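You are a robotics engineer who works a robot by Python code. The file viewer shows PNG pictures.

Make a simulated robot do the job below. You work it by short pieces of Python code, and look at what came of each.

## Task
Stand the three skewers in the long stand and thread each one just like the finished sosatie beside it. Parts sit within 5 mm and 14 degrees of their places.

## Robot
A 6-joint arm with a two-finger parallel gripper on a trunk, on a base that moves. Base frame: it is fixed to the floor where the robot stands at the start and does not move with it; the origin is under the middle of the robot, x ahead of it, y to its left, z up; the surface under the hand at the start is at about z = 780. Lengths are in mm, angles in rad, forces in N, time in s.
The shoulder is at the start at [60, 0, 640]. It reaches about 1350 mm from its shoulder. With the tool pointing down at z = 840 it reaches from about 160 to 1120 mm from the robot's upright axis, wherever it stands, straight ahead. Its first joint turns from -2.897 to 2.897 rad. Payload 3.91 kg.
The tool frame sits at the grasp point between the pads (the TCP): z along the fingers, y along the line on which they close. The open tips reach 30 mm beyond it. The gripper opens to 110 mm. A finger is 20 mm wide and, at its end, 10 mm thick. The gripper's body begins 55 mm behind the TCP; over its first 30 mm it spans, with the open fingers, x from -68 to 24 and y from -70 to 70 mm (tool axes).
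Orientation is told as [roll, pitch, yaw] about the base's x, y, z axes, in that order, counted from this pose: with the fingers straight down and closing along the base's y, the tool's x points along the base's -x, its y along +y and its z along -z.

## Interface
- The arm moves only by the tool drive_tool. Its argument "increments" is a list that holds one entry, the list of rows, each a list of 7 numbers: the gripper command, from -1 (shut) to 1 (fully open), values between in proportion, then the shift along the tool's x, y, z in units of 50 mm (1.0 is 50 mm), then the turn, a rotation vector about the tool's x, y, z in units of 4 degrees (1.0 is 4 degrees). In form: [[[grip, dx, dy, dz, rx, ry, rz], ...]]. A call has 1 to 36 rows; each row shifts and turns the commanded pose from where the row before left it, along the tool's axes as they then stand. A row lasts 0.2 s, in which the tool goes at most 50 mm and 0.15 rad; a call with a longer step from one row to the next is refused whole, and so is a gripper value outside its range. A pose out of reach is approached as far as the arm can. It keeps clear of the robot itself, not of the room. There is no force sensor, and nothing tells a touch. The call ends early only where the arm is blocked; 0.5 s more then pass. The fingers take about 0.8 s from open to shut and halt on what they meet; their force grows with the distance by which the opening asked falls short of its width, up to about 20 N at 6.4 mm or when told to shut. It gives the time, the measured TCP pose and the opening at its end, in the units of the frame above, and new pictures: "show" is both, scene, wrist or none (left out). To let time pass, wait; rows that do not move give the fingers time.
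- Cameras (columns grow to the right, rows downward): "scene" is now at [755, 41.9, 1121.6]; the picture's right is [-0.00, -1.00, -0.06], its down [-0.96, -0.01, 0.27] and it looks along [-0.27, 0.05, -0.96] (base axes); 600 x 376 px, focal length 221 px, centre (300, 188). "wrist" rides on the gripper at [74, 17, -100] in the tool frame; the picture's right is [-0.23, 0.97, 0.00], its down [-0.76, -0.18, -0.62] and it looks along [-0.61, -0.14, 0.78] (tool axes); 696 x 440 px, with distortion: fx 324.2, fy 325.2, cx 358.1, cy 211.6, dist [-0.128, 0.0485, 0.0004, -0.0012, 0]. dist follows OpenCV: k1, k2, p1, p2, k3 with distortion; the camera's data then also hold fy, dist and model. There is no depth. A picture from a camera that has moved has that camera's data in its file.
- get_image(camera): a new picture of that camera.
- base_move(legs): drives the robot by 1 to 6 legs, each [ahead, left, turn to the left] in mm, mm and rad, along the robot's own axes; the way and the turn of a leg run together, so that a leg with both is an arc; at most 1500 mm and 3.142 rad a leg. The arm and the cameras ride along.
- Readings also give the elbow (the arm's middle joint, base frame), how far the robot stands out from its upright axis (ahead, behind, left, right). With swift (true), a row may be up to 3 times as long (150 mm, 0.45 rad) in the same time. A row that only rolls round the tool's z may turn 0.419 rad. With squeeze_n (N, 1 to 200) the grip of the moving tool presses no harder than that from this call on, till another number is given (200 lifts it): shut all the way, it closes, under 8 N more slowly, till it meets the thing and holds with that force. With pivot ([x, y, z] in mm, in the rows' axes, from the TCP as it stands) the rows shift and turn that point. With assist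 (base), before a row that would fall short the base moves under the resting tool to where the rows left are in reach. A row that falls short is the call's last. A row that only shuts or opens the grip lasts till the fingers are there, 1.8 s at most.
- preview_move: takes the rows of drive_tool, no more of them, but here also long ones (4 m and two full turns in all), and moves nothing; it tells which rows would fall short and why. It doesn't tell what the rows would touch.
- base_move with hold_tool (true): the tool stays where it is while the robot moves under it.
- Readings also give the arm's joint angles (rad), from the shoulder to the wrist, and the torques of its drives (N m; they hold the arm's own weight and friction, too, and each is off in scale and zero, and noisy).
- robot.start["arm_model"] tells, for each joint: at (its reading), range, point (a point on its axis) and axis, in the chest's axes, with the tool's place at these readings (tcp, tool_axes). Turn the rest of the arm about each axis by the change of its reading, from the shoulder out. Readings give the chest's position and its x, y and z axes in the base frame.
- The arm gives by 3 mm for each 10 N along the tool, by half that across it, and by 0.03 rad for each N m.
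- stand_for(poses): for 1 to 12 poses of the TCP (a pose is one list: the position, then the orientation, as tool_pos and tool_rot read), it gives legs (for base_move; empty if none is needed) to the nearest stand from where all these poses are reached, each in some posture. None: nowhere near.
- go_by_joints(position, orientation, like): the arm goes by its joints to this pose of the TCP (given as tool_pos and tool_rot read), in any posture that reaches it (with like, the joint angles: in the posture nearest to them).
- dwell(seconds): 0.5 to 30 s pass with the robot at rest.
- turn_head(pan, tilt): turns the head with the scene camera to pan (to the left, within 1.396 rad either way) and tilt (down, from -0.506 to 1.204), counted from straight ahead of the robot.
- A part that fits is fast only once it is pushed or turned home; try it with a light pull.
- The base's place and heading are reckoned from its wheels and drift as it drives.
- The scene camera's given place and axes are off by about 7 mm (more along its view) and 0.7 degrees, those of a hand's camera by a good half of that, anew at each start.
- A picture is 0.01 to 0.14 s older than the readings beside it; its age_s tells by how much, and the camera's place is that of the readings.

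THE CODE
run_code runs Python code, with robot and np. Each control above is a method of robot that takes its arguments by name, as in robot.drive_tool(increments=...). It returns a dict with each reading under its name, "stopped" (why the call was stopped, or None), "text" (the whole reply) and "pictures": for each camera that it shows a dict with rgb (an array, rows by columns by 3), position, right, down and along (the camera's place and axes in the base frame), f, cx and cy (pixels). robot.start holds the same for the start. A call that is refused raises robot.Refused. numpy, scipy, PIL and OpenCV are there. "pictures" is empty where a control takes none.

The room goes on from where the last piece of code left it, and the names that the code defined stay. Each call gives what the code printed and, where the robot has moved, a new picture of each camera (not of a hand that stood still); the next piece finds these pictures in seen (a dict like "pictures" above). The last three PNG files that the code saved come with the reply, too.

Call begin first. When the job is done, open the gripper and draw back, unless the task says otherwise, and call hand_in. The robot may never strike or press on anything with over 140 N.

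Request:
begin()

```text
The code runs in /workdir/runs/start0.
t: 0.0
tool_pos: [671.4, 36.6, 1092.8]
tool_rot: [0.001, 0.0, 0.0]
finger_gap: 110.2
joint angles: [-0.059, 0.031, 0.0, 1.497, 0.0, 1.611, 0.059]
joint torques: [0.3, -24.99, -0.31, -19.45, 0.09, -0.08, 0.01]
elbow: [124.9, 2.1, 1228.5]
robot x, y, heading: [-2.1, 0.6, 0.003]
stands out: [791.0, 305.0, 305.0, 305.0]
chest position: [61.9, -0.4, 639.0]
chest axes: [[1.0, 0.0, -0.0032], [0.0, 1.0, -0.0001], [0.0032, 0.0001, 1.0]]
head pan, tilt: [0.054, 0.274]
at 0 s; pictures: scene, wrist
```

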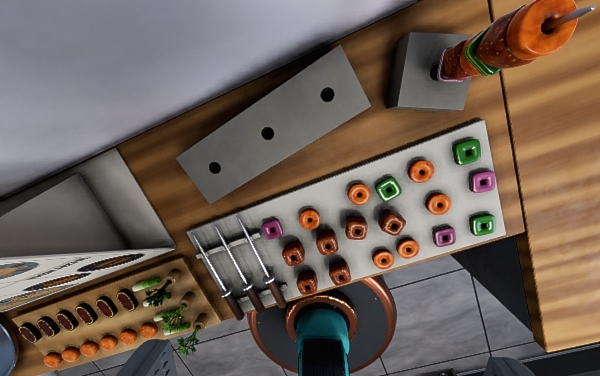

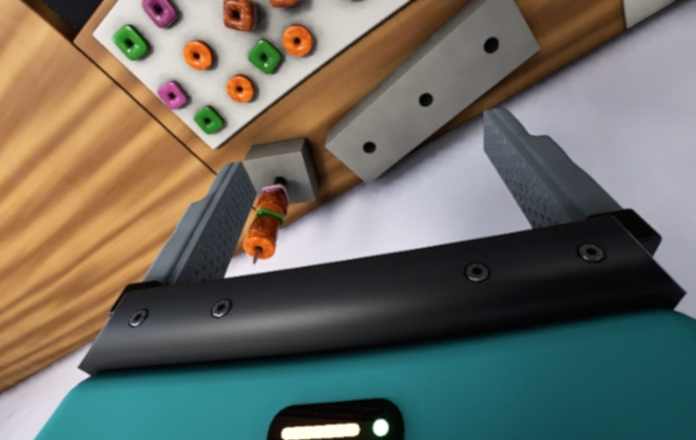

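```python
import cv2
from PIL import Image
s=robot.start
for k,v in s.items():
    if k!='pictures': print(k, v)
for c,p in s['pictures'].items():
    print(c,{k:v for k,v in p.items() if k!='rgb'})
def save(img,name,scale=2,crop=None):
    if crop is not None:
        x0,y0,x1,y1=crop; img=img[y0:y1,x0:x1]
    im=cv2.resize(img,None,fx=scale,fy=scale,interpolation=cv2.INTER_CUBIC)
    Image.fromarray(im).save(name)
save(s['pictures']['scene']['rgb'],'a.png',3)
save(s['pictures']['wrist']['rgb'],'b.png',2)
```

```text
stopped None
text t: 0.0
tool_pos: [671.4, 36.6, 1092.8]
tool_rot: [0.001, 0.0, 0.0]
finger_gap: 110.2
joint angles: [-0.059, 0.031, 0.0, 1.497, 0.0, 1.611, 0.059]
joint torques: [0.3, -24.99, -0.31, -19.45, 0.09, -0.08, 0.01]
elbow: [124.9, 2.1, 1228.5]
robot x, y, heading: [-2.1, 0.6, 0.003]
stands out: [791.0, 305.0, 305.0, 305.0]
chest position: [61.9, -0.4, 639.0]
chest axes: [[1.0, 0.0, -0.0032], [0.0, 1.0, -0.0001], [0.0032, 0.0001, 1.0]]
head pan, tilt: [0.054, 0.274]
t 0.0
tool_pos [671.4, 36.6, 1092.8]
tool_rot [0.001, 0.0, 0.0]
finger_gap 110.2
joint angles [-0.059, 0.031, 0.0, 1.497, 0.0, 1.611, 0.059]
joint torques [0.3, -24.99, -0.31, -19.45, 0.09, -0.08, 0.01]
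elbow [124.9, 2.1, 1228.5]
robot x, y, heading [-2.1, 0.6, 0.003]
stands out [791.0, 305.0, 305.0, 305.0]
chest position [61.9, -0.4, 639.0]
chest axes [[1.0, 0.0, -0.0032], [0.0, 1.0, -0.0001], [0.0032, 0.0001, 1.0]]
head pan, tilt [0.054, 0.274]
arm_model {'at': [-0.05917, 0.03142, 0.0, 1.49714, 0.00035, 1.61059, 0.05952], 'range': [[-2.86234, 2.86234], [-1.46608, 2.05949], [0.0, 0.0], [0.03491, 2.56563], [-2.86234, 2.86234], [-2.00713, 2.00713], [-3.00197, 3.00197]], 'point': [[-1.6, -0.1, -149.3], [-2.0, -0.1, 0.7], [3.0, 0.2, 178.5], [60.9, 3.7, 592.0], [233.4, 13.9, 646.1], [604.4, 35.9, 663.0], [604.8, 36.0, 593.0]], 'axis': [[0.0032, 0.0001, -1.0], [-0.0592, 0.9982, -0.0001], [0.0, 0.0, 0.0], [-0.0592, 0.9982, -0.0001], [0.9972, 0.0592, 0.0454], [-0.0592, 0.9982, 0.0003], [0.0056, 0.0007, -1.0]], 'slides': [False, False, False, False, False, False, False], 'tcp': [605.6, 36.1, 458.0], 'tool_axes': [[-1.0, 0.0003, -0.0056], [0.0003, 1.0, 0.0007], [0.0056, 0.0007, -1.0]]}
scene {'position': array([ 755. ,   41.9, 1121.6]), 'right': array([-3.000e-04, -9.985e-01, -5.510e-02]), 'down': array([-0.9624, -0.0147,  0.2712]), 'along': array([-0.2716,  0.0532, -0.9609]), 'f': 220.8, 'cx': 300.0, 'cy': 188.0, 'age_s': 0.101}
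wrist {'position': array([ 599.6,   54. , 1193.8]), 'right': array([2.258e-01, 9.742e-01, 6.000e-04]), 'down': array([ 0.7623, -0.1771,  0.6226]), 'along': array([ 0.6066, -0.1401, -0.7826]), 'f': 324.2, 'cx': 358.1, 'cy': 211.6, 'fy': 325.2, 'dist': array([-0.128 ,  0.0485,  0.0004, -0.0012,  0.    ]), 'model': 'radial', 'age_s': 0.108}
at 0 s; pictures: a.png, b.png
```

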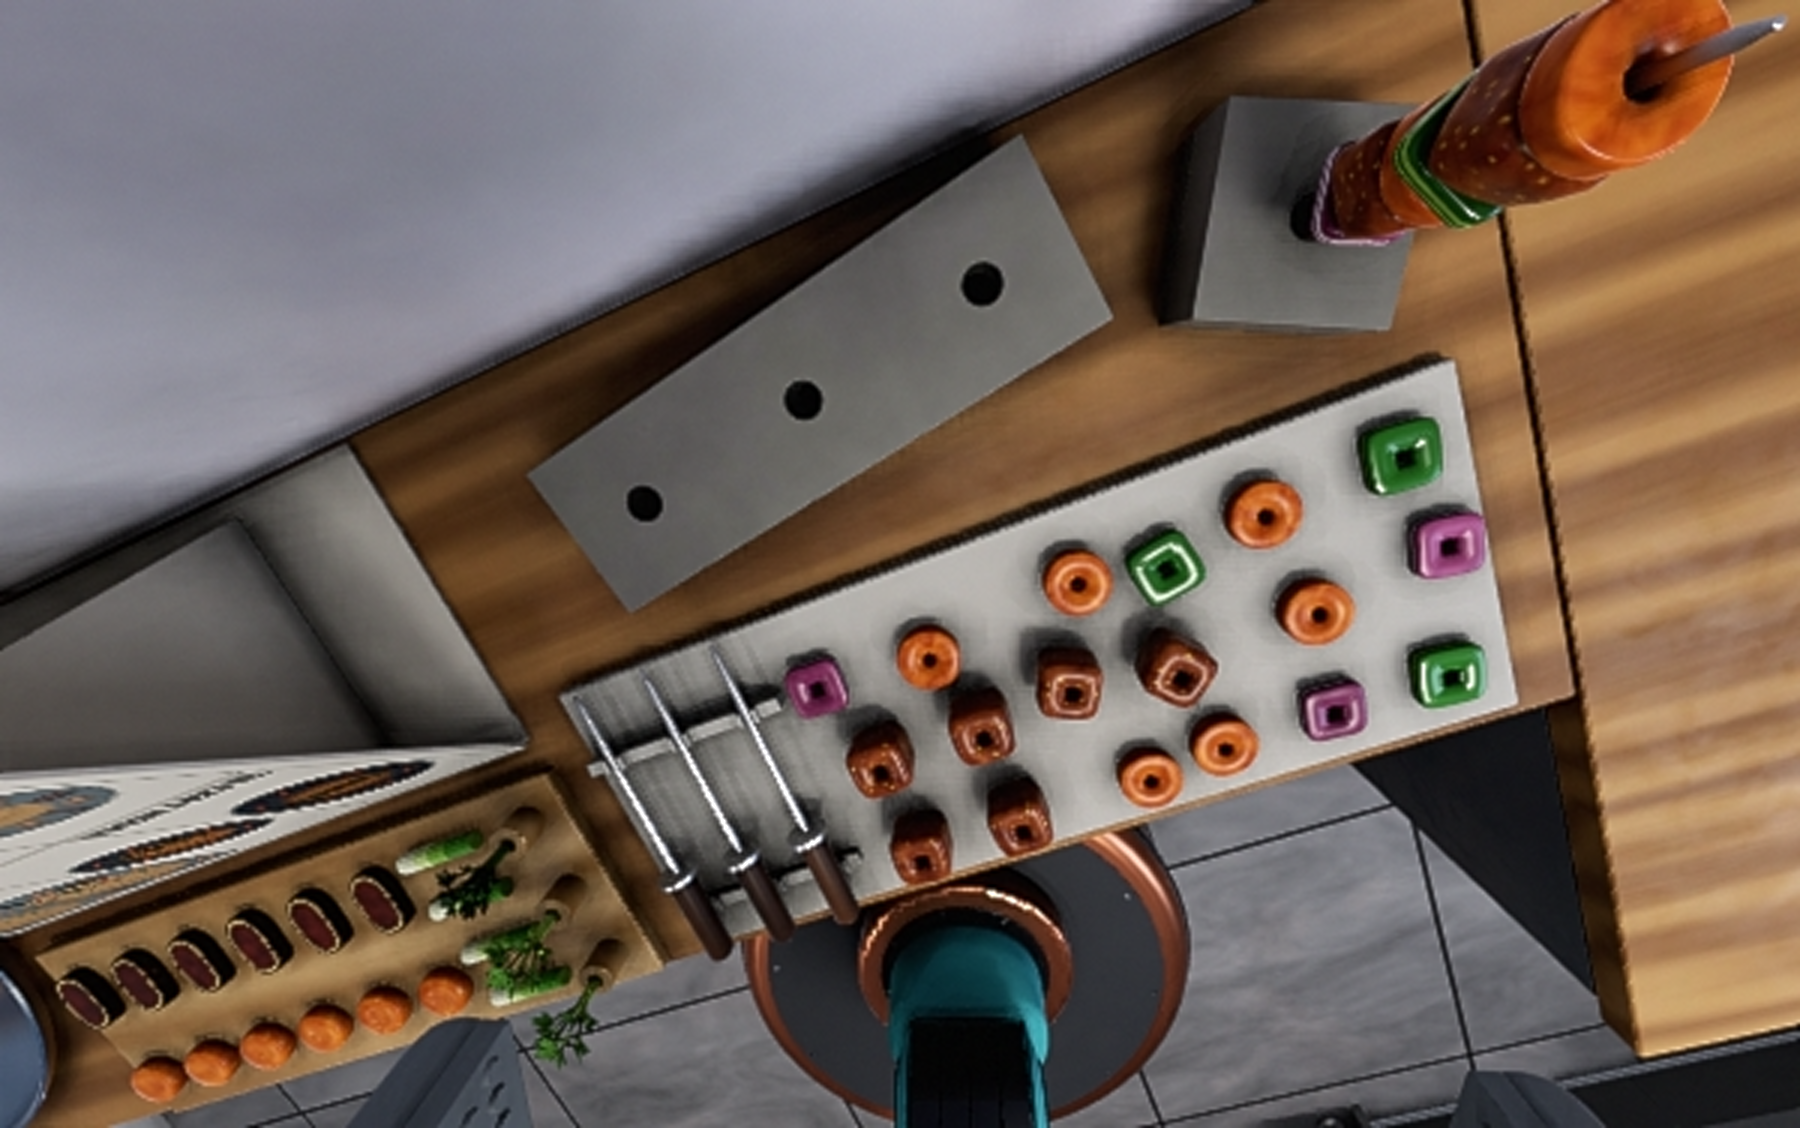

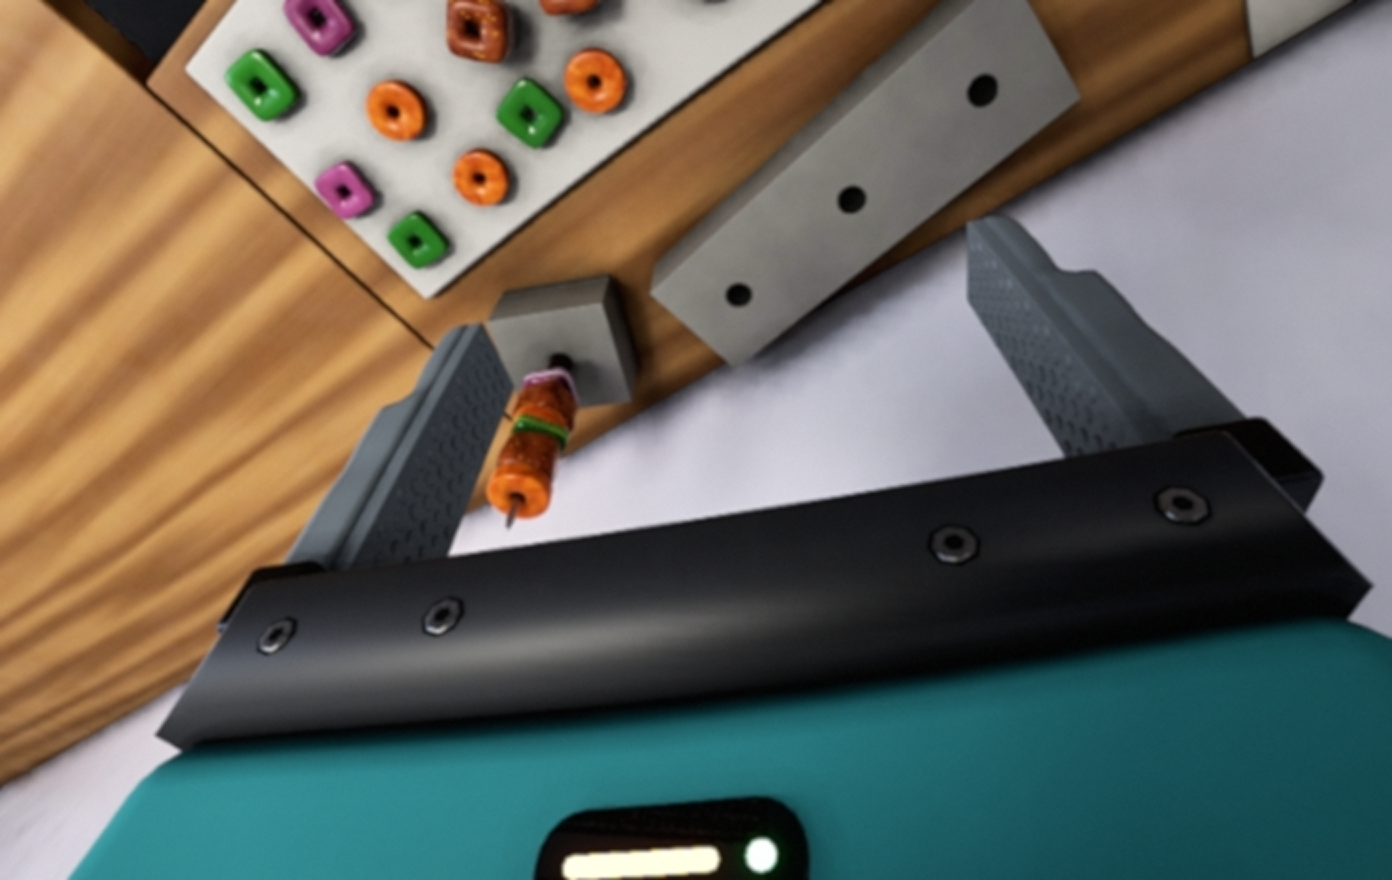

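```python
from scipy.spatial.transform import Rotation as Rot
np.set_printoptions(precision=2,suppress=True,linewidth=150)
R0=np.diag([-1.,1.,-1.])
def rpy2R(rpy): return Rot.from_euler('xyz',rpy).as_matrix()@R0
def R2rpy(R): return Rot.from_matrix(R@R0.T).as_euler('xyz')
def Kof(p):
    return np.array([[p['f'],0,p['cx']],[0,p.get('fy',p['f']),p['cy']],[0,0,1.]]), np.array(p.get('dist',np.zeros(5)),float)
def Rcam(p):
    M=np.array([p['right'],p['down'],p['along']]).T
    u,_,vt=np.linalg.svd(M); return u@vt
def ray(p,uv):
    K,d=Kof(p)
    n=cv2.undistortPointsIter(np.array(uv,float).reshape(-1,1,2),K,d,None,None,(cv2.TERM_CRITERIA_COUNT|cv2.TERM_CRITERIA_EPS,50,1e-9)).reshape(-1,2)
    v=np.c_[n,np.ones(len(n))]@Rcam(p).T
    v/=np.linalg.norm(v,axis=1)[:,None]
    return v if np.ndim(uv)>1 else v[0]
def onz(p,uv,z):
    v=ray(p,uv); o=np.array(p['position'])
    t=(z-o[2])/v[...,2]
    return o+v*np.asarray(t)[...,None]
def proj(p,X):
    K,d=Kof(p); X=np.array(X,float)
    c=(X.reshape(-1,3)-p['position'])@Rcam(p)
    uv,_=cv2.projectPoints(c,np.zeros(3),np.zeros(3),K,d)
    uv=uv.reshape(-1,2)
    return uv if X.ndim>1 else uv[0]
def tri(obs):
    A=np.zeros((3,3));b=np.zeros(3)
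    for p,uv in obs:
        v=ray(p,uv);M=np.eye(3)-np.outer(v,v);A+=M;b+=M@p['position']
    X=np.linalg.solve(A,b)
    return X,[np.round(proj(p,X)-uv,1) for p,uv in obs]
S0=s['pictures']['scene'];W0=s['pictures']['wrist']
for n,a,b in [('hole R',(982,284),(738,294)),('hole M',(803,400),(851,199)),('hole L',(645,503),(982,90)),('tip',(1783,20),(508,527)),('green',(1407,457),(415,242)),('green2',(1453,678),(258,85)),('meat',(1181,678),(475,28)),('traycorner',(1453,361),(428,297)),('traycorner2',(1518,704),(187,69)),('smallstand',(1391,330),(492,307))]:
    print(n,tri([(S0,(np.array(a)+.5)/3-.5),(W0,(np.array(b)+.5)/2-.5)]))
for n,a in [('wall1',(1250,0)),('wall2',(350,440)),('wall3',(0,600)),('front1',(1570,695)),('front2',(670,975))]:
    print(n,onz(S0,np.array(a)/3,780))
```

```text
hole R (array([794.18,  23.69, 810.98]), [array([0.2, 0. ]), array([ 0.2, -0. ])])
hole M (array([745.37, 103.02, 814.89]), [array([0.3, 0. ]), array([0.3, 0. ])])
hole L (array([697.75, 180.82, 817.1 ]), [array([0., 0.]), array([0., 0.])])
tip (array([ 816.35, -107.64,  970.29]), [array([-5.8,  2.7]), array([-1.1,  1.6])])
green (array([ 717.83, -184.53,  784.31]), [array([-1. ,  0.1]), array([-0.7,  0.5])])
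green2 (array([ 601.72, -231.17,  783.79]), [array([-1.1, -0.1]), array([-1. ,  0.6])])
meat (array([608.12, -81.89, 805.38]), [array([-0.9, -0.1]), array([-1.1,  0.5])])
traycorner (array([ 762.38, -202.58,  774.24]), [array([-1.7,  0.3]), array([-1. ,  0.8])])
traycorner2 (array([ 583.01, -275.32,  774.61]), [array([-1.5, -0.1]), array([-1.3,  0.8])])
smallstand (array([ 773.8 , -152.03,  797.51]), [array([-5.6,  1.4]), array([-3.3,  2.8])])
wall1 [908.22 -87.33 780.  ]
wall2 [722.75 354.87 780.  ]
wall3 [628.16 594.32 780.  ]
front1 [ 591.05 -298.49  780.  ]
front2 [371.39 214.46 780.  ]
at 0 s; pictures: none, as the robot has not moved
```

```python
class St: pass
G=St(); G.grip=1.0; G.r=s; G.log=[]
def cur(): return np.array(G.r['tool_pos'],float), rpy2R(G.r['tool_rot'])
def rows_between(p0,Ra,p1,Rb,grip,step=40.,astep=0.13,nmin=1):
    d=np.array(p1,float)-p0; rv=Rot.from_matrix(Ra.T@Rb).as_rotvec()
    n=int(max(nmin,np.ceil(np.linalg.norm(d)/step),np.ceil(np.linalg.norm(rv)/astep)))
    rows=[];Rc=Ra.copy()
    for i in range(n):
        rows.append([float(grip)]+list(Rc.T@d/n/50.)+list(rv/n/np.radians(4)))
        Rc=Rc@Rot.from_rotvec(rv/n).as_matrix()
    return [[float(x) for x in r] for r in rows]
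def drive(rows,show=None,**kw):
    for i in range(0,len(rows),36):
        last=i+36>=len(rows)
        a=dict(kw)
        if show and last: a['show']=show
        r=robot.drive_tool(increments=[rows[i:i+36]],**a)
        G.r=r
        if r['stopped']:
            print('STOPPED',r['stopped']); break
    return r
def st():
    r=G.r; print('t',r['t'],'pos',r['tool_pos'],'rot',r['tool_rot'],'gap',r['finger_gap'],'q',r['joint angles'],'tq',r['joint torques'])
p,R=cur()
r=drive(rows_between(p,R,p+[-40,0,20],R,1.0),show='both')
print(r['text'])
for c,pp in r['pictures'].items(): print(c,{k:v for k,v in pp.items() if k!='rgb'})
```

```text
t: 1.7
tool_pos: [631.6, 34.4, 1114.6]
tool_rot: [0.001, 0.002, 0.0]
finger_gap: 110.2
joint angles: [-0.063, -0.031, 0.0, 1.525, 0.0, 1.648, 0.063]
joint torques: [0.68, -22.57, 0.58, -20.33, 0.09, -0.06, -0.11]
elbow: [88.1, 4.2, 1232.7]
joints allow a turn about the tool's z of: [2.793, -2.967]
robot x, y, heading: [-2.1, 0.6, 0.003]
stands out: [750.0, 305.0, 305.0, 305.0]
chest position: [61.7, -0.4, 639.0]
chest axes: [[1.0, 0.0, -0.0028], [0.0, 1.0, -0.0001], [0.0028, 0.0001, 1.0]]
head pan, tilt: [0.054, 0.274]
scene {'position': array([ 714.2,   41.4, 1143.9]), 'right': array([-0.  , -1.  , -0.06]), 'down': array([-0.96, -0.01,  0.27]), 'along': array([-0.27,  0.05, -0.96]), 'f': 220.8, 'cx': 300.0, 'cy': 188.0, 'age_s': 0.108}
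wrist {'position': array([ 557.6,   52.7, 1216.9]), 'right': array([0.23, 0.97, 0.  ]), 'down': array([ 0.76, -0.18,  0.62]), 'along': array([ 0.61, -0.14, -0.78]), 'f': 324.2, 'cx': 358.1, 'cy': 211.6, 'fy': 325.2, 'dist': array([-0.13,  0.05,  0.  , -0.  ,  0.  ]), 'model': 'radial', 'age_s': 0.116}
at 2 s; pictures: scene, wrist
```

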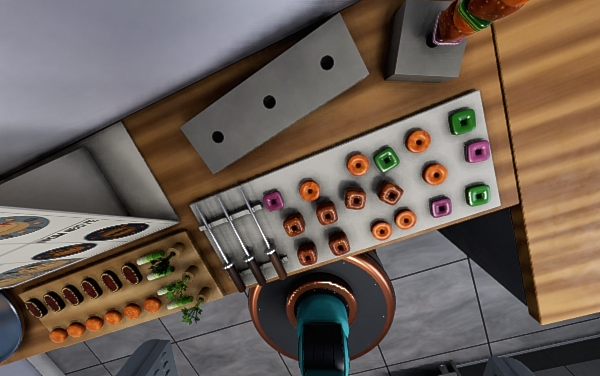

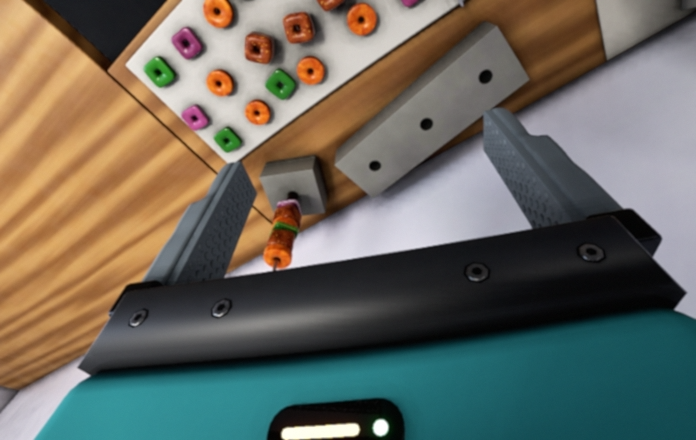

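```python
print({k:v for k,v in r.items() if k not in('pictures','text')})
ims=[]
for pan,tilt in [(0,1.2),(0,0.7),(0,-0.5),(1.0,0.7),(-1.0,0.7),(0,0.27)]:
    r=robot.turn_head(pan=pan,tilt=tilt); G.r=r
    pp=r['pictures']['scene']; p,R=cur()
    print(pan,tilt,r['head pan, tilt'],r['tool_pos'],pp['position'],R.T@(pp['position']-p),R.T@pp['along'],R.T@pp['right'],r['t'])
    ims.append(pp['rgb'])
Image.fromarray(np.vstack([np.hstack(ims[:3]),np.hstack(ims[3:])])).save('a.png')
```

```text
{'stopped': None, 't': 1.7, 'tool_pos': [631.6, 34.4, 1114.6], 'tool_rot': [0.001, 0.002, 0.0], 'finger_gap': 110.2, 'joint angles': [-0.063, -0.031, 0.0, 1.525, 0.0, 1.648, 0.063], 'joint torques': [0.68, -22.57, 0.58, -20.33, 0.09, -0.06, -0.11], 'elbow': [88.1, 4.2, 1232.7], "joints allow a turn about the tool's z of": [2.793, -2.967], 'robot x, y, heading': [-2.1, 0.6, 0.003], 'stands out': [750.0, 305.0, 305.0, 305.0], 'chest position': [61.7, -0.4, 639.0], 'chest axes': [[1.0, 0.0, -0.0028], [0.0, 1.0, -0.0001], [0.0028, 0.0001, 1.0]], 'head pan, tilt': [0.054, 0.274]}
0 1.2 [0.038, 0.541] [631.7, 34.5, 1114.4] [ 687.7   39.6 1147.9] [-55.93   5.13 -33.61] [0.52 0.03 0.86] [ 0.   -1.    0.04] 2.9
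0 0.7 [0.038, 0.541] [631.8, 34.5, 1114.4] [ 687.7   39.6 1147.9] [-55.83   5.13 -33.61] [0.52 0.03 0.86] [ 0.   -1.    0.04] 3.9
0 -0.5 [0.002, -0.499] [631.8, 34.5, 1114.4] [ 785.9   35.9 1170.5] [-153.99    1.46  -56.41] [-0.48  0.    0.88] [ 0. -1.  0.] 5.6
1.0 0.7 [1.0, 0.698] [631.8, 34.5, 1114.4] [ 672.9  112.6 1195.6] [-40.94  78.18 -81.2 ] [0.64 0.64 0.41] [-0.   -0.54  0.84] 7.4
-1.0 0.7 [-1.0, 0.7] [631.8, 34.5, 1114.4] [ 672.7  -40.8 1195.6] [-40.74 -75.22 -81.36] [ 0.64 -0.64  0.41] [ 0.   -0.54 -0.84] 10.1
0 0.27 [0.0, 0.271] [631.8, 34.5, 1114.4] [ 714.7   35.9 1143.6] [-82.84   1.43 -29.36] [ 0.27 -0.    0.96] [ 0. -1. -0.] 11.8
at 12 s; pictures: scene, wrist, a.png
```

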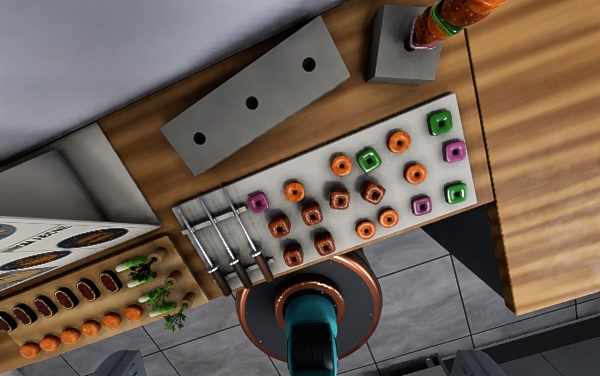

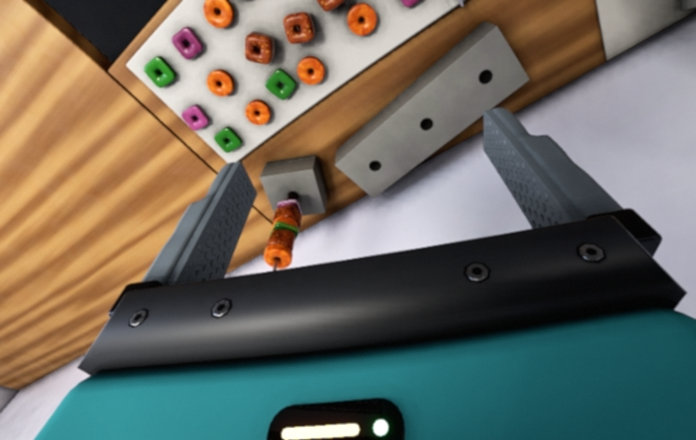

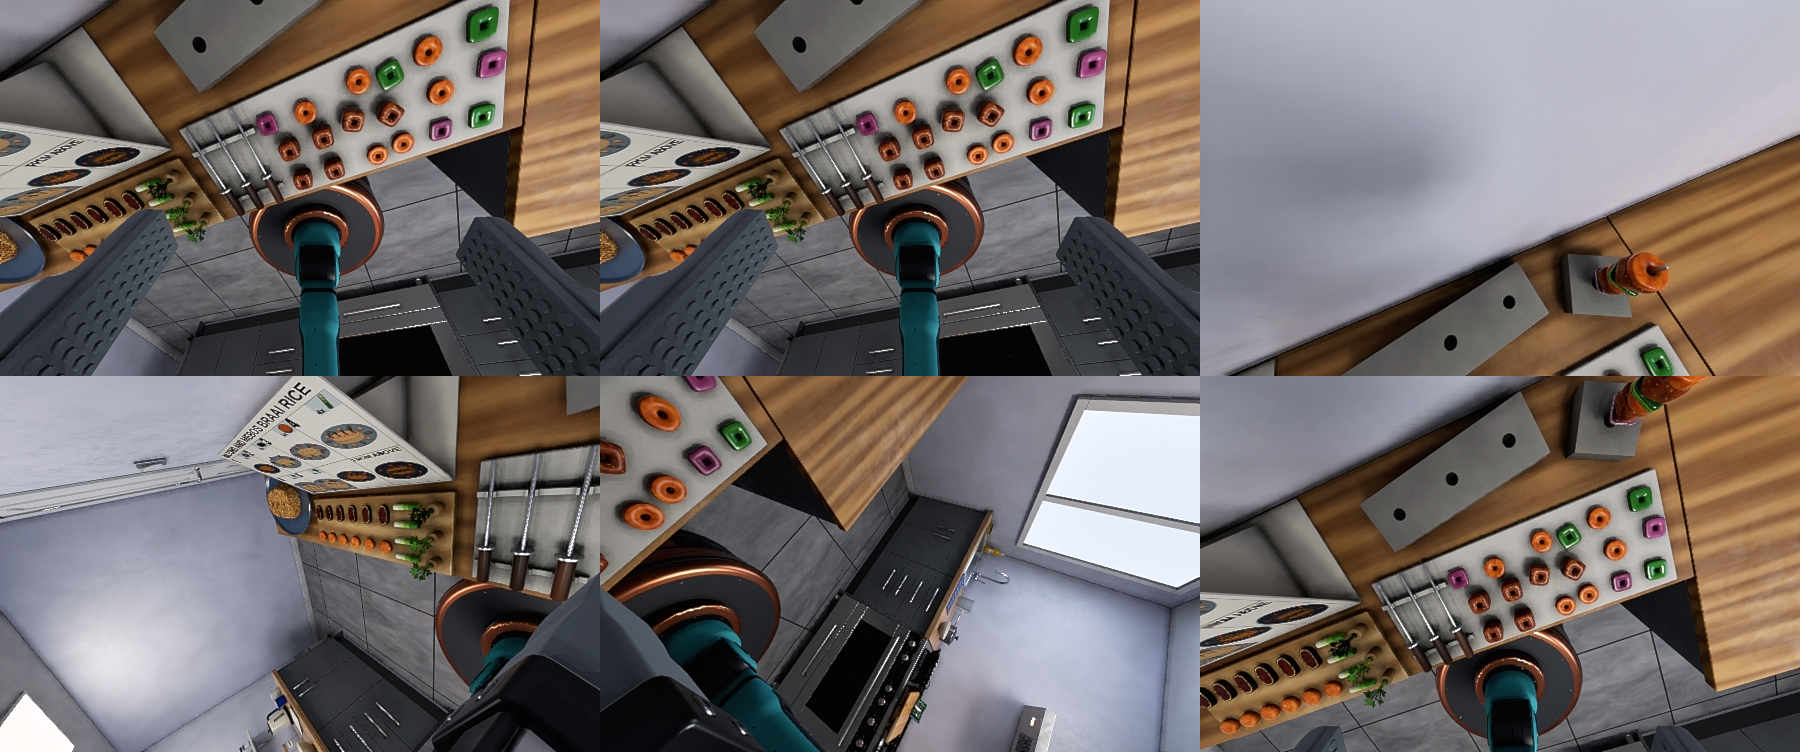

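```python
G.cp,G.cR=cur()
G.cp=np.array([631.5,35.5,1113.7]); G.cR=rpy2R([0,0,0])
def goto(p=None,R=None,grip=None,show=None,step=40.,astep=0.13,nmin=1,hold=0,**kw):
    p=G.cp if p is None else np.array(p,float); R=G.cR if R is None else R
    if grip is not None: G.grip=grip
    rows=rows_between(G.cp,G.cR,p,R,G.grip,step,astep,nmin)+[[float(G.grip),0,0,0,0,0,0]]*hold
    r=drive(rows,show=show,**kw)
    if r['stopped']:
        G.cp,G.cR=cur(); print(r['text']); raise RuntimeError('stopped: '+str(r['stopped']))
    G.cp=p.copy();G.cR=R.copy()
    pm,Rm=cur()
    G.err=np.r_[pm-p,Rot.from_matrix(Rm@R.T).as_rotvec()*1000]
    G.log.append((p.copy(),R.copy(),pm,Rm,r['joint angles']))
    return r
def prev(p,R,p0=None,Ra=None):
    rows=rows_between(G.cp,G.cR,p,R,G.grip,120,0.3)
    return robot.preview_move(increments=[rows])
print(prev([430,0,1150],G.cR))
r=goto([430,0,1150]); print(G.err, r['stands out'])
for yaw in [0.4,0.8,1.2,1.57,2.0,2.4,2.7]:
    r=goto(R=rpy2R([0,0,yaw])); print(yaw,G.err, r['stands out'], r['stands out'][0]-2.1-430, r['joint angles'])
r=goto(R=rpy2R([0,0,0]))
for yaw in [-0.4,-0.8,-1.2,-1.57,-2.0,-2.4,-2.7]:
    r=goto(R=rpy2R([0,0,yaw])); print(yaw,G.err, r['stands out'], r['stands out'][0]-2.1-430)
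r=goto(R=rpy2R([0,0,0]));st()
```

```text
{'stopped': None, 'text': 'every row is in reach', 'every row is in reach': '', 'pictures': {}}
[ 0.9 -1.  -1.9  3.   0.   0. ] [549.0, 305.0, 305.0, 305.0]
0.4 [ 0.6   0.8   1.1  -1.57  3.68  4.  ] [552.0, 305.0, 305.0, 305.0] 119.89999999999998 [-0.002, -0.353, 0.0, 1.742, -0.002, 1.754, -0.4]
0.8 [ 1.1   1.1   1.1  -0.72  0.7   4.  ] [537.0, 305.0, 305.0, 305.0] 104.89999999999998 [-0.002, -0.351, 0.0, 1.74, -0.002, 1.752, -0.799]
1.2 [-0.4   0.3   0.8  -1.71  3.88 -2.  ] [504.0, 305.0, 305.0, 305.0] 71.89999999999998 [-0.002, -0.353, 0.0, 1.742, -0.003, 1.754, -1.199]
1.57 [-0.1  1.9 -0.4  5.   2.   1. ] [500.0, 305.0, 305.0, 305.0] 67.89999999999998 [0.0, -0.353, 0.0, 1.744, 0.003, 1.752, -1.571]
2.0 [ 0.6   1.5  -0.8   2.8   3.48  1.  ] [499.0, 305.0, 305.0, 305.0] 66.89999999999998 [-0.002, -0.353, 0.0, 1.744, 0.003, 1.752, -2.0]
2.4 [0.1  1.6  0.7  1.17 5.71 0.01] [495.0, 305.0, 305.0, 305.0] 62.89999999999998 [-0.002, -0.351, 0.0, 1.74, 0.002, 1.756, -2.396]
2.7 [-0.2   1.9  -0.2  -1.81  0.86 -2.  ] [514.0, 305.0, 305.0, 305.0] 81.89999999999998 [-0.005, -0.353, 0.0, 1.742, -0.002, 1.752, -2.693]
-0.4 [ 0.8   0.5   0.    0.53 -1.31 -2.  ] [552.0, 305.0, 305.0, 305.0] 119.89999999999998
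-0.8 [-0.3  -0.3   0.4   0.74  2.11 -3.  ] [536.0, 305.0, 305.0, 305.0] 103.89999999999998
-1.2 [ 0.2   0.1   0.1   3.58  4.6  -4.99] [505.0, 305.0, 305.0, 305.0] 72.89999999999998
-1.57 [-0.8  1.   0.5  2.   2.   2. ] [500.0, 305.0, 305.0, 305.0] 67.89999999999998
-2.0 [-1.2   0.2  -1.1   2.8  -3.49 -2.  ] [500.0, 305.0, 305.0, 305.0] 67.89999999999998
-2.4 [ 1.6  -0.1   0.    0.74  0.68 -0.  ] [523.0, 305.0, 305.0, 305.0] 90.89999999999998
-2.7 [-0.4  0.5  1.4  0.   0.  -1. ] [528.0, 305.0, 305.0, 305.0] 95.89999999999998
t 40.5 pos [430.6, 0.3, 1149.7] rot [0.002, 0.004, -0.001] gap 110.2 q [0.0, -0.351, 0.0, 1.742, 0.002, 1.754, 0.0] tq [1.1, -4.08, -0.75, -19.28, 0.1, -0.1, -0.09]
at 40 s; pictures: scene, wrist
```

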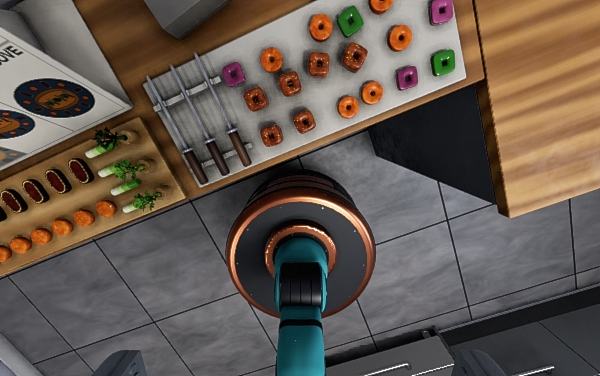

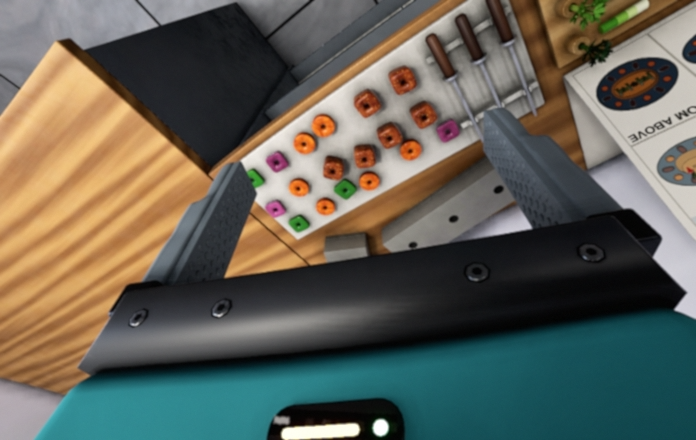

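```python
def head(pan,tilt):
    r=robot.turn_head(pan=pan,tilt=tilt); G.r=r; G.head=r['head pan, tilt']; return r
goto([470,0,1200])
for tilt in [0.27,0.53,0.0,-0.5]:
    goto(R=rpy2R([0,0,0])); r=head(0,tilt); print('head',r['head pan, tilt'])
    out=[]
    for th in [0,0.25,0.5,0.75,1.0,1.2]:
        r=goto(R=rpy2R([0,-th,0])); out.append((th,round(r['stands out'][0]-2.1-470.2)))
    print(out)
goto(R=rpy2R([0,0,0])); head(0,0.27)
goto([250,-420,1200],rpy2R([0,0,0]));st()
goto(R=rpy2R([0,0,1.571]));st()
out=[]
for th in [0,0.25,0.5,0.75,1.0]:
    r=goto(R=rpy2R([0,th,1.571])); out.append((th,round(r['stands out'][3]-0.6-420)))
print(out);st()
goto(R=rpy2R([0,0,1.571]));goto(R=rpy2R([0,0,0]));goto([470,0,1200]);st()
```

```text
head [0.0, 0.271]
[(0, 115), (0.25, 88), (0.5, 70), (0.75, 49), (1.0, 28), (1.2, 28)]
head [0.0, 0.531]
[(0, 108), (0.25, 82), (0.5, 50), (0.75, 29), (1.0, 27), (1.2, 29)]
head [0.0, 0.0]
[(0, 125), (0.25, 110), (0.5, 89), (0.75, 61), (1.0, 30), (1.2, 30)]
head [0.0, -0.499]
[(0, 162), (0.25, 138), (0.5, 107), (0.75, 67), (1.0, 29), (1.2, 30)]
t 87.3 pos [248.5, -420.7, 1202.5] rot [0.003, 0.005, 0.0] gap 110.2 q [1.148, -0.178, 0.0, 1.504, -0.002, 1.817, -1.15] tq [0.3, -12.53, -0.08, -18.49, 0.05, -0.02, -0.08]
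t 90.4 pos [250.2, -419.3, 1201.0] rot [0.004, -0.002, 1.573] gap 110.2 q [1.145, -0.18, 0.0, 1.51, -0.003, 1.815, -2.717] tq [-1.16, -11.74, 0.52, -18.53, 0.03, 0.17, 0.1]
[(0, 99), (0.25, 68), (0.5, 32), (0.75, 26), (1.0, 29)]
t 94.7 pos [249.9, -418.3, 1201.0] rot [0.002, 0.999, 1.567] gap 110.2 q [0.916, -0.466, 0.0, 1.897, -0.686, 0.948, -2.299] tq [0.08, 0.62, -0.62, -20.69, -0.61, -0.82, -0.06]
t 104.0 pos [468.1, -1.0, 1198.3] rot [-0.001, 0.004, 0.0] gap 110.2 q [0.003, -0.267, 0.0, 1.585, 0.0, 1.826, -0.003] tq [-0.35, -7.06, 0.07, -18.62, 0.16, 0.02, -0.11]
at 104 s; pictures: scene, wrist
```

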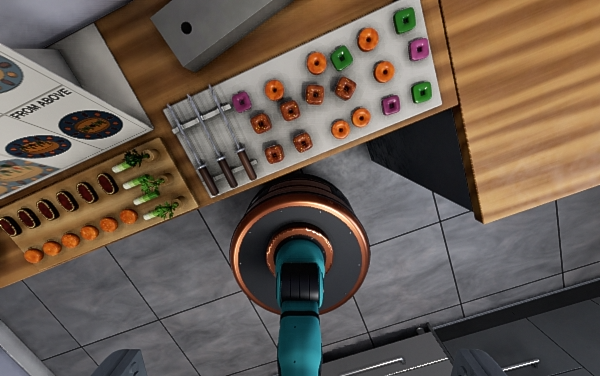

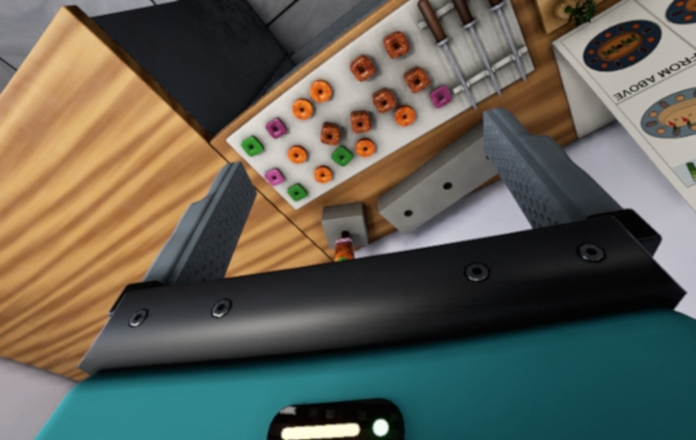

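```python
head(0,0.53); print(G.head)
AL=0.397
def uvz(u,v,z): return np.array([u*np.cos(AL)-v*np.sin(AL),u*np.sin(AL)+v*np.cos(AL),z])
def touv(p): 
    p=np.array(p,float); return np.stack([p[...,0]*np.cos(AL)+p[...,1]*np.sin(AL),-p[...,0]*np.sin(AL)+p[...,1]*np.cos(AL),p[...,2]],-1)
views=[]
def snap(tag=''):
    r=drive([[float(G.grip),0,0,0,0,0,0]]*2,show='both')
    pm,Rm=cur()
    V=dict(tag=tag,cp=G.cp.copy(),cR=G.cR.copy(),pm=pm,Rm=Rm,q=r['joint angles'],gap=r['finger_gap'],scene=r['pictures']['scene'],wrist=r['pictures']['wrist'],head=r['head pan, tilt'])
    views.append(V); return V
poses=[(560,-280,1080,0,0,0),(600,-300,1020,0,-0.3,0),(500,-300,1000,0,-0.5,0),(500,-200,980,0,0,0),(520,-380,1000,0,0,0.5),(560,-300,1040,0,0,1.3),(520,-280,1040,0,0,2.4),(540,-300,1040,0,0,-1.2),(520,-300,1040,0,0,-2.4),(600,-220,1000,0,0,0),(480,-300,960,0,0.2,0),(520,-300,1000,0.3,-0.3,0)]
for i,(u,v,z,ro,pi,ya) in enumerate(poses):
    if i==7: goto(R=rpy2R([0,0,AL]))
    if i==9: goto(R=rpy2R([0,0,AL-1]))
    goto(uvz(u,v,z),rpy2R([ro,pi,ya+AL])); snap('cal%d'%i)
def mosaic(ims,nc,name,scale=1):
    h=max(i.shape[0] for i in ims);w=max(i.shape[1] for i in ims)
    nr=-(-len(ims)//nc);M=np.zeros((nr*h,nc*w,3),np.uint8)
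    for k,i in enumerate(ims): M[k//nc*h:k//nc*h+i.shape[0],k%nc*w:k%nc*w+i.shape[1]]=i
    save(M,name,scale)
mosaic([V['scene']['rgb'] for V in views],3,'a.png')
mosaic([V['wrist']['rgb'][:300] for V in views],3,'b.png')
```

```text
[0.0, 0.529]
at 140 s; pictures: scene, wrist, a.png
```

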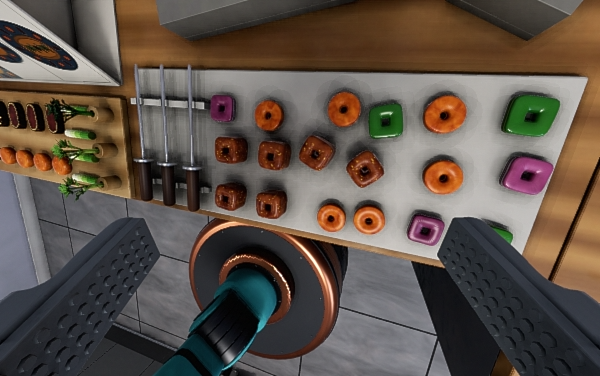

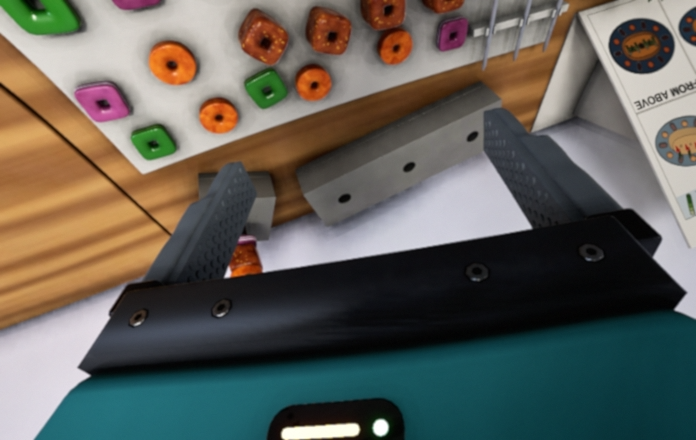

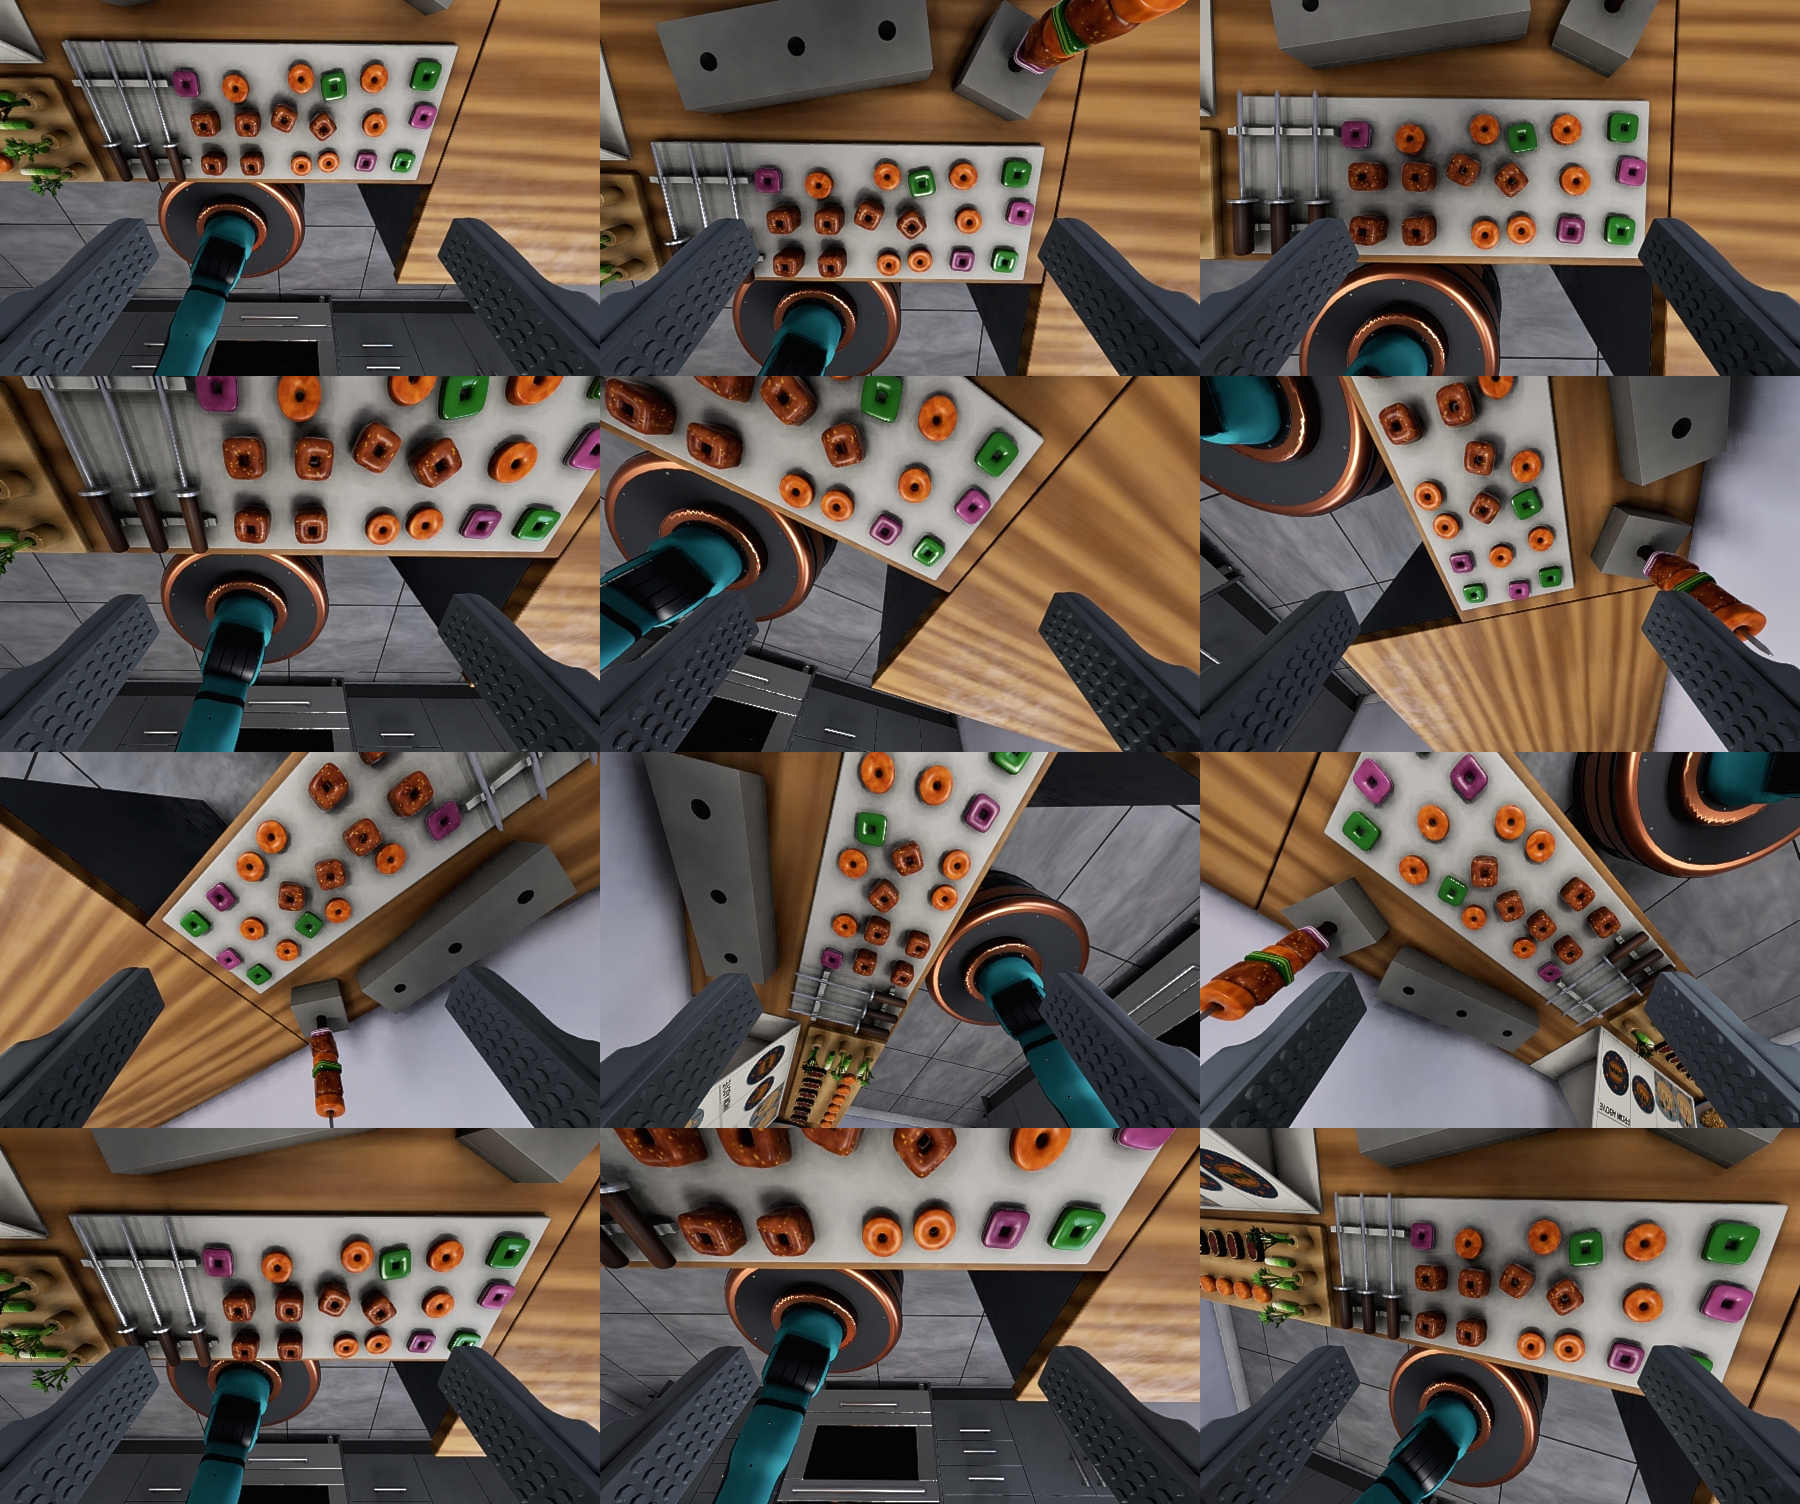

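```python
from scipy import ndimage as ndi
from scipy.optimize import least_squares
P2=views[2]['scene']
init={'on1':(156,133),'ap1':(209,136),'ap2':(284,128),'gp1':(321,136),'ap3':(366,129),'gp2':(422,127),'me1':(164,176),'me2':(218,176),'me3':(263,169),'me4':(311,179),'ap4':(374,180),'on2':(432,171),'me5':(168,230),'me6':(217,231),'ap5':(285,234),'ap6':(320,229),'on3':(370,229),'gp3':(420,229)}
PT={k:onz(P2,v,793 if k[:2]=='me' else 783) for k,v in init.items()}
P1=views[1]['scene']
for k,v in {'hL':(108,61),'hM':(196,46),'hR':(286,30)}.items(): PT[k]=onz(P1,v,818)
for k in PT: print(k,PT[k],touv(PT[k]))
def chroma(img):
    f=img.astype(np.float32); return (f.max(2)-f.min(2))/(f.max(2)+12)
def blob_piece(img,uv,rad,up=4):
    x0=int(uv[0]-rad*1.9);y0=int(uv[1]-rad*1.9);x1=int(uv[0]+rad*1.9)+1;y1=int(uv[1]+rad*1.9)+1
    H,W=img.shape[:2]
    x0=max(x0,0);y0=max(y0,0);x1=min(x1,W);y1=min(y1,H)
    if x1-x0<6 or y1-y0<6: return None
    c=cv2.resize(img[y0:y1,x0:x1],None,fx=up,fy=up,interpolation=cv2.INTER_CUBIC)
    m=chroma(c)>0.3
    m=ndi.binary_fill_holes(ndi.binary_closing(m,iterations=2))
    m=ndi.binary_opening(m,iterations=3)
    lab,n=ndi.label(m)
    cx=int((uv[0]-x0+.5)*up);cy=int((uv[1]-y0+.5)*up)
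    if not(0<=cy<m.shape[0] and 0<=cx<m.shape[1]): return None
    l=lab[cy,cx]
    if l==0: return None
    mm=lab==l
    if mm[:4].any() or mm[-4:].any() or mm[:,:4].any() or mm[:,-4:].any(): return None
    cn=max(cv2.findContours(mm.astype(np.uint8),cv2.RETR_EXTERNAL,cv2.CHAIN_APPROX_NONE)[0],key=len)
    if cv2.contourArea(cn)<0.96*cv2.contourArea(cv2.convexHull(cn)): return None
    yy,xx=np.nonzero(mm)
    return np.array([(xx.mean()+.5)/up-.5+x0,(yy.mean()+.5)/up-.5+y0]), mm.sum()/up**2
def blob_dark(img,uv,rad,up=4):
    x0=int(uv[0]-rad*2.6);y0=int(uv[1]-rad*2.6);x1=int(uv[0]+rad*2.6)+1;y1=int(uv[1]+rad*2.6)+1
    H,W=img.shape[:2]
    if x0<0 or y0<0 or x1>W or y1>H: return None
    c=cv2.resize(img[y0:y1,x0:x1].astype(np.float32).mean(2),None,fx=up,fy=up,interpolation=cv2.INTER_CUBIC)
    bg=np.median(c);lo=np.percentile(c,1)
    if lo>bg*0.5: return None
    m=c<(bg+lo)/2; lab,n=ndi.label(m)
    iy,ix=np.unravel_index(np.argmin(ndi.gaussian_filter(c,up*rad/3)),c.shape)
    if lab[iy,ix]==0: return None
    mm=ndi.binary_fill_holes(lab==lab[iy,ix])
    if mm[:2].any() or mm[-2:].any() or mm[:,:2].any() or mm[:,-2:].any(): return None
    yy,xx=np.nonzero(mm)
    return np.array([(xx.mean()+.5)/up-.5+x0,(yy.mean()+.5)/up-.5+y0]), mm.sum()/up**2
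def detect(V,camf=None):
    out=[]
    for c in('scene','wrist'):
        p=V[c] if camf is None else camf(V,c)
        for k,X in PT.items():
            d=(X-p['position'])@p['along']
            if d<30: continue
            if np.linalg.norm(((X-p['position'])@Rcam(p))[:2])/d>1.6: continue
            uv=proj(p,X)
            if not(0<uv[0]<p['rgb'].shape[1] and 0<uv[1]<p['rgb'].shape[0]): continue
            if k[0]=='h': b=blob_dark(p['rgb'],uv,7.5*p['f']/d)
            else: b=blob_piece(p['rgb'],uv,19*p['f']/d)
            if b is not None: out.append((c,k,b[0],b[1]))
    return out
for V in views: V['obs']=detect(V)
print([len(V['obs']) for V in views])
def show_obs(c,name,vs):
    ims=[]
    for V in vs:
        im=V[c]['rgb'].copy()
        for cc,k,uv,a in V['obs']:
            if cc==c: cv2.drawMarker(im,tuple(int(round(x)) for x in uv),(0,255,255),cv2.MARKER_CROSS,7)
        ims.append(im if c=='scene' else im[:300])
    mosaic(ims,3,name,0.9)
show_obs('wrist','b.png',views)
```

```text
on1 [592.93 114.78 783.  ] [ 591.2 -123.4  783. ]
ap1 [614.63  53.99 783.  ] [ 587.71 -187.85  783.  ]
ap2 [658.97 -26.33 783.  ] [ 597.54 -279.08  783.  ]
gp1 [667.55 -71.51 783.  ] [ 587.98 -324.06  783.  ]
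ap3 [ 696.54 -118.53  783.  ] [ 596.53 -378.63  783.  ]
gp2 [ 725.13 -180.15  783.  ] [ 599.08 -446.52  783.  ]
me1 [550.39  80.63 793.  ] [ 538.76 -138.45  793.  ]
me2 [575.13  22.   793.  ] [ 538.91 -202.09  793.  ]
me3 [603.33 -23.68 793.  ] [ 547.25 -255.12  793.  ]
me4 [614.46 -80.28 793.  ] [ 535.63 -311.62  793.  ]
ap4 [ 643.55 -152.11  783.  ] [ 534.69 -389.11  783.  ]
on2 [ 681.13 -212.93  783.  ] [ 545.83 -459.73  783.  ]
me5 [492.8   52.48 793.  ] [ 474.76 -142.14  793.  ]
me6 [514.33  -1.57 793.  ] [ 473.72 -200.32  793.  ]
ap5 [539.93 -77.59 783.  ] [ 467.94 -280.32  783.  ]
ap6 [ 562.41 -114.89  783.  ] [ 474.25 -323.42  783.  ]
on3 [ 586.35 -171.58  783.  ] [ 474.41 -384.95  783.  ]
gp3 [ 610.28 -228.22  783.  ] [ 474.57 -446.44  783.  ]
hL [698.63 183.3  818.  ] [ 715.17 -101.08  818.  ]
hM [746.47 104.37 818.  ] [ 728.77 -192.37  818.  ]
hR [794.42  26.35 818.  ] [ 742.82 -282.86  818.  ]
[27, 22, 22, 25, 23, 25, 29, 27, 27, 23, 19, 28]
at 140 s; pictures: b.png
```

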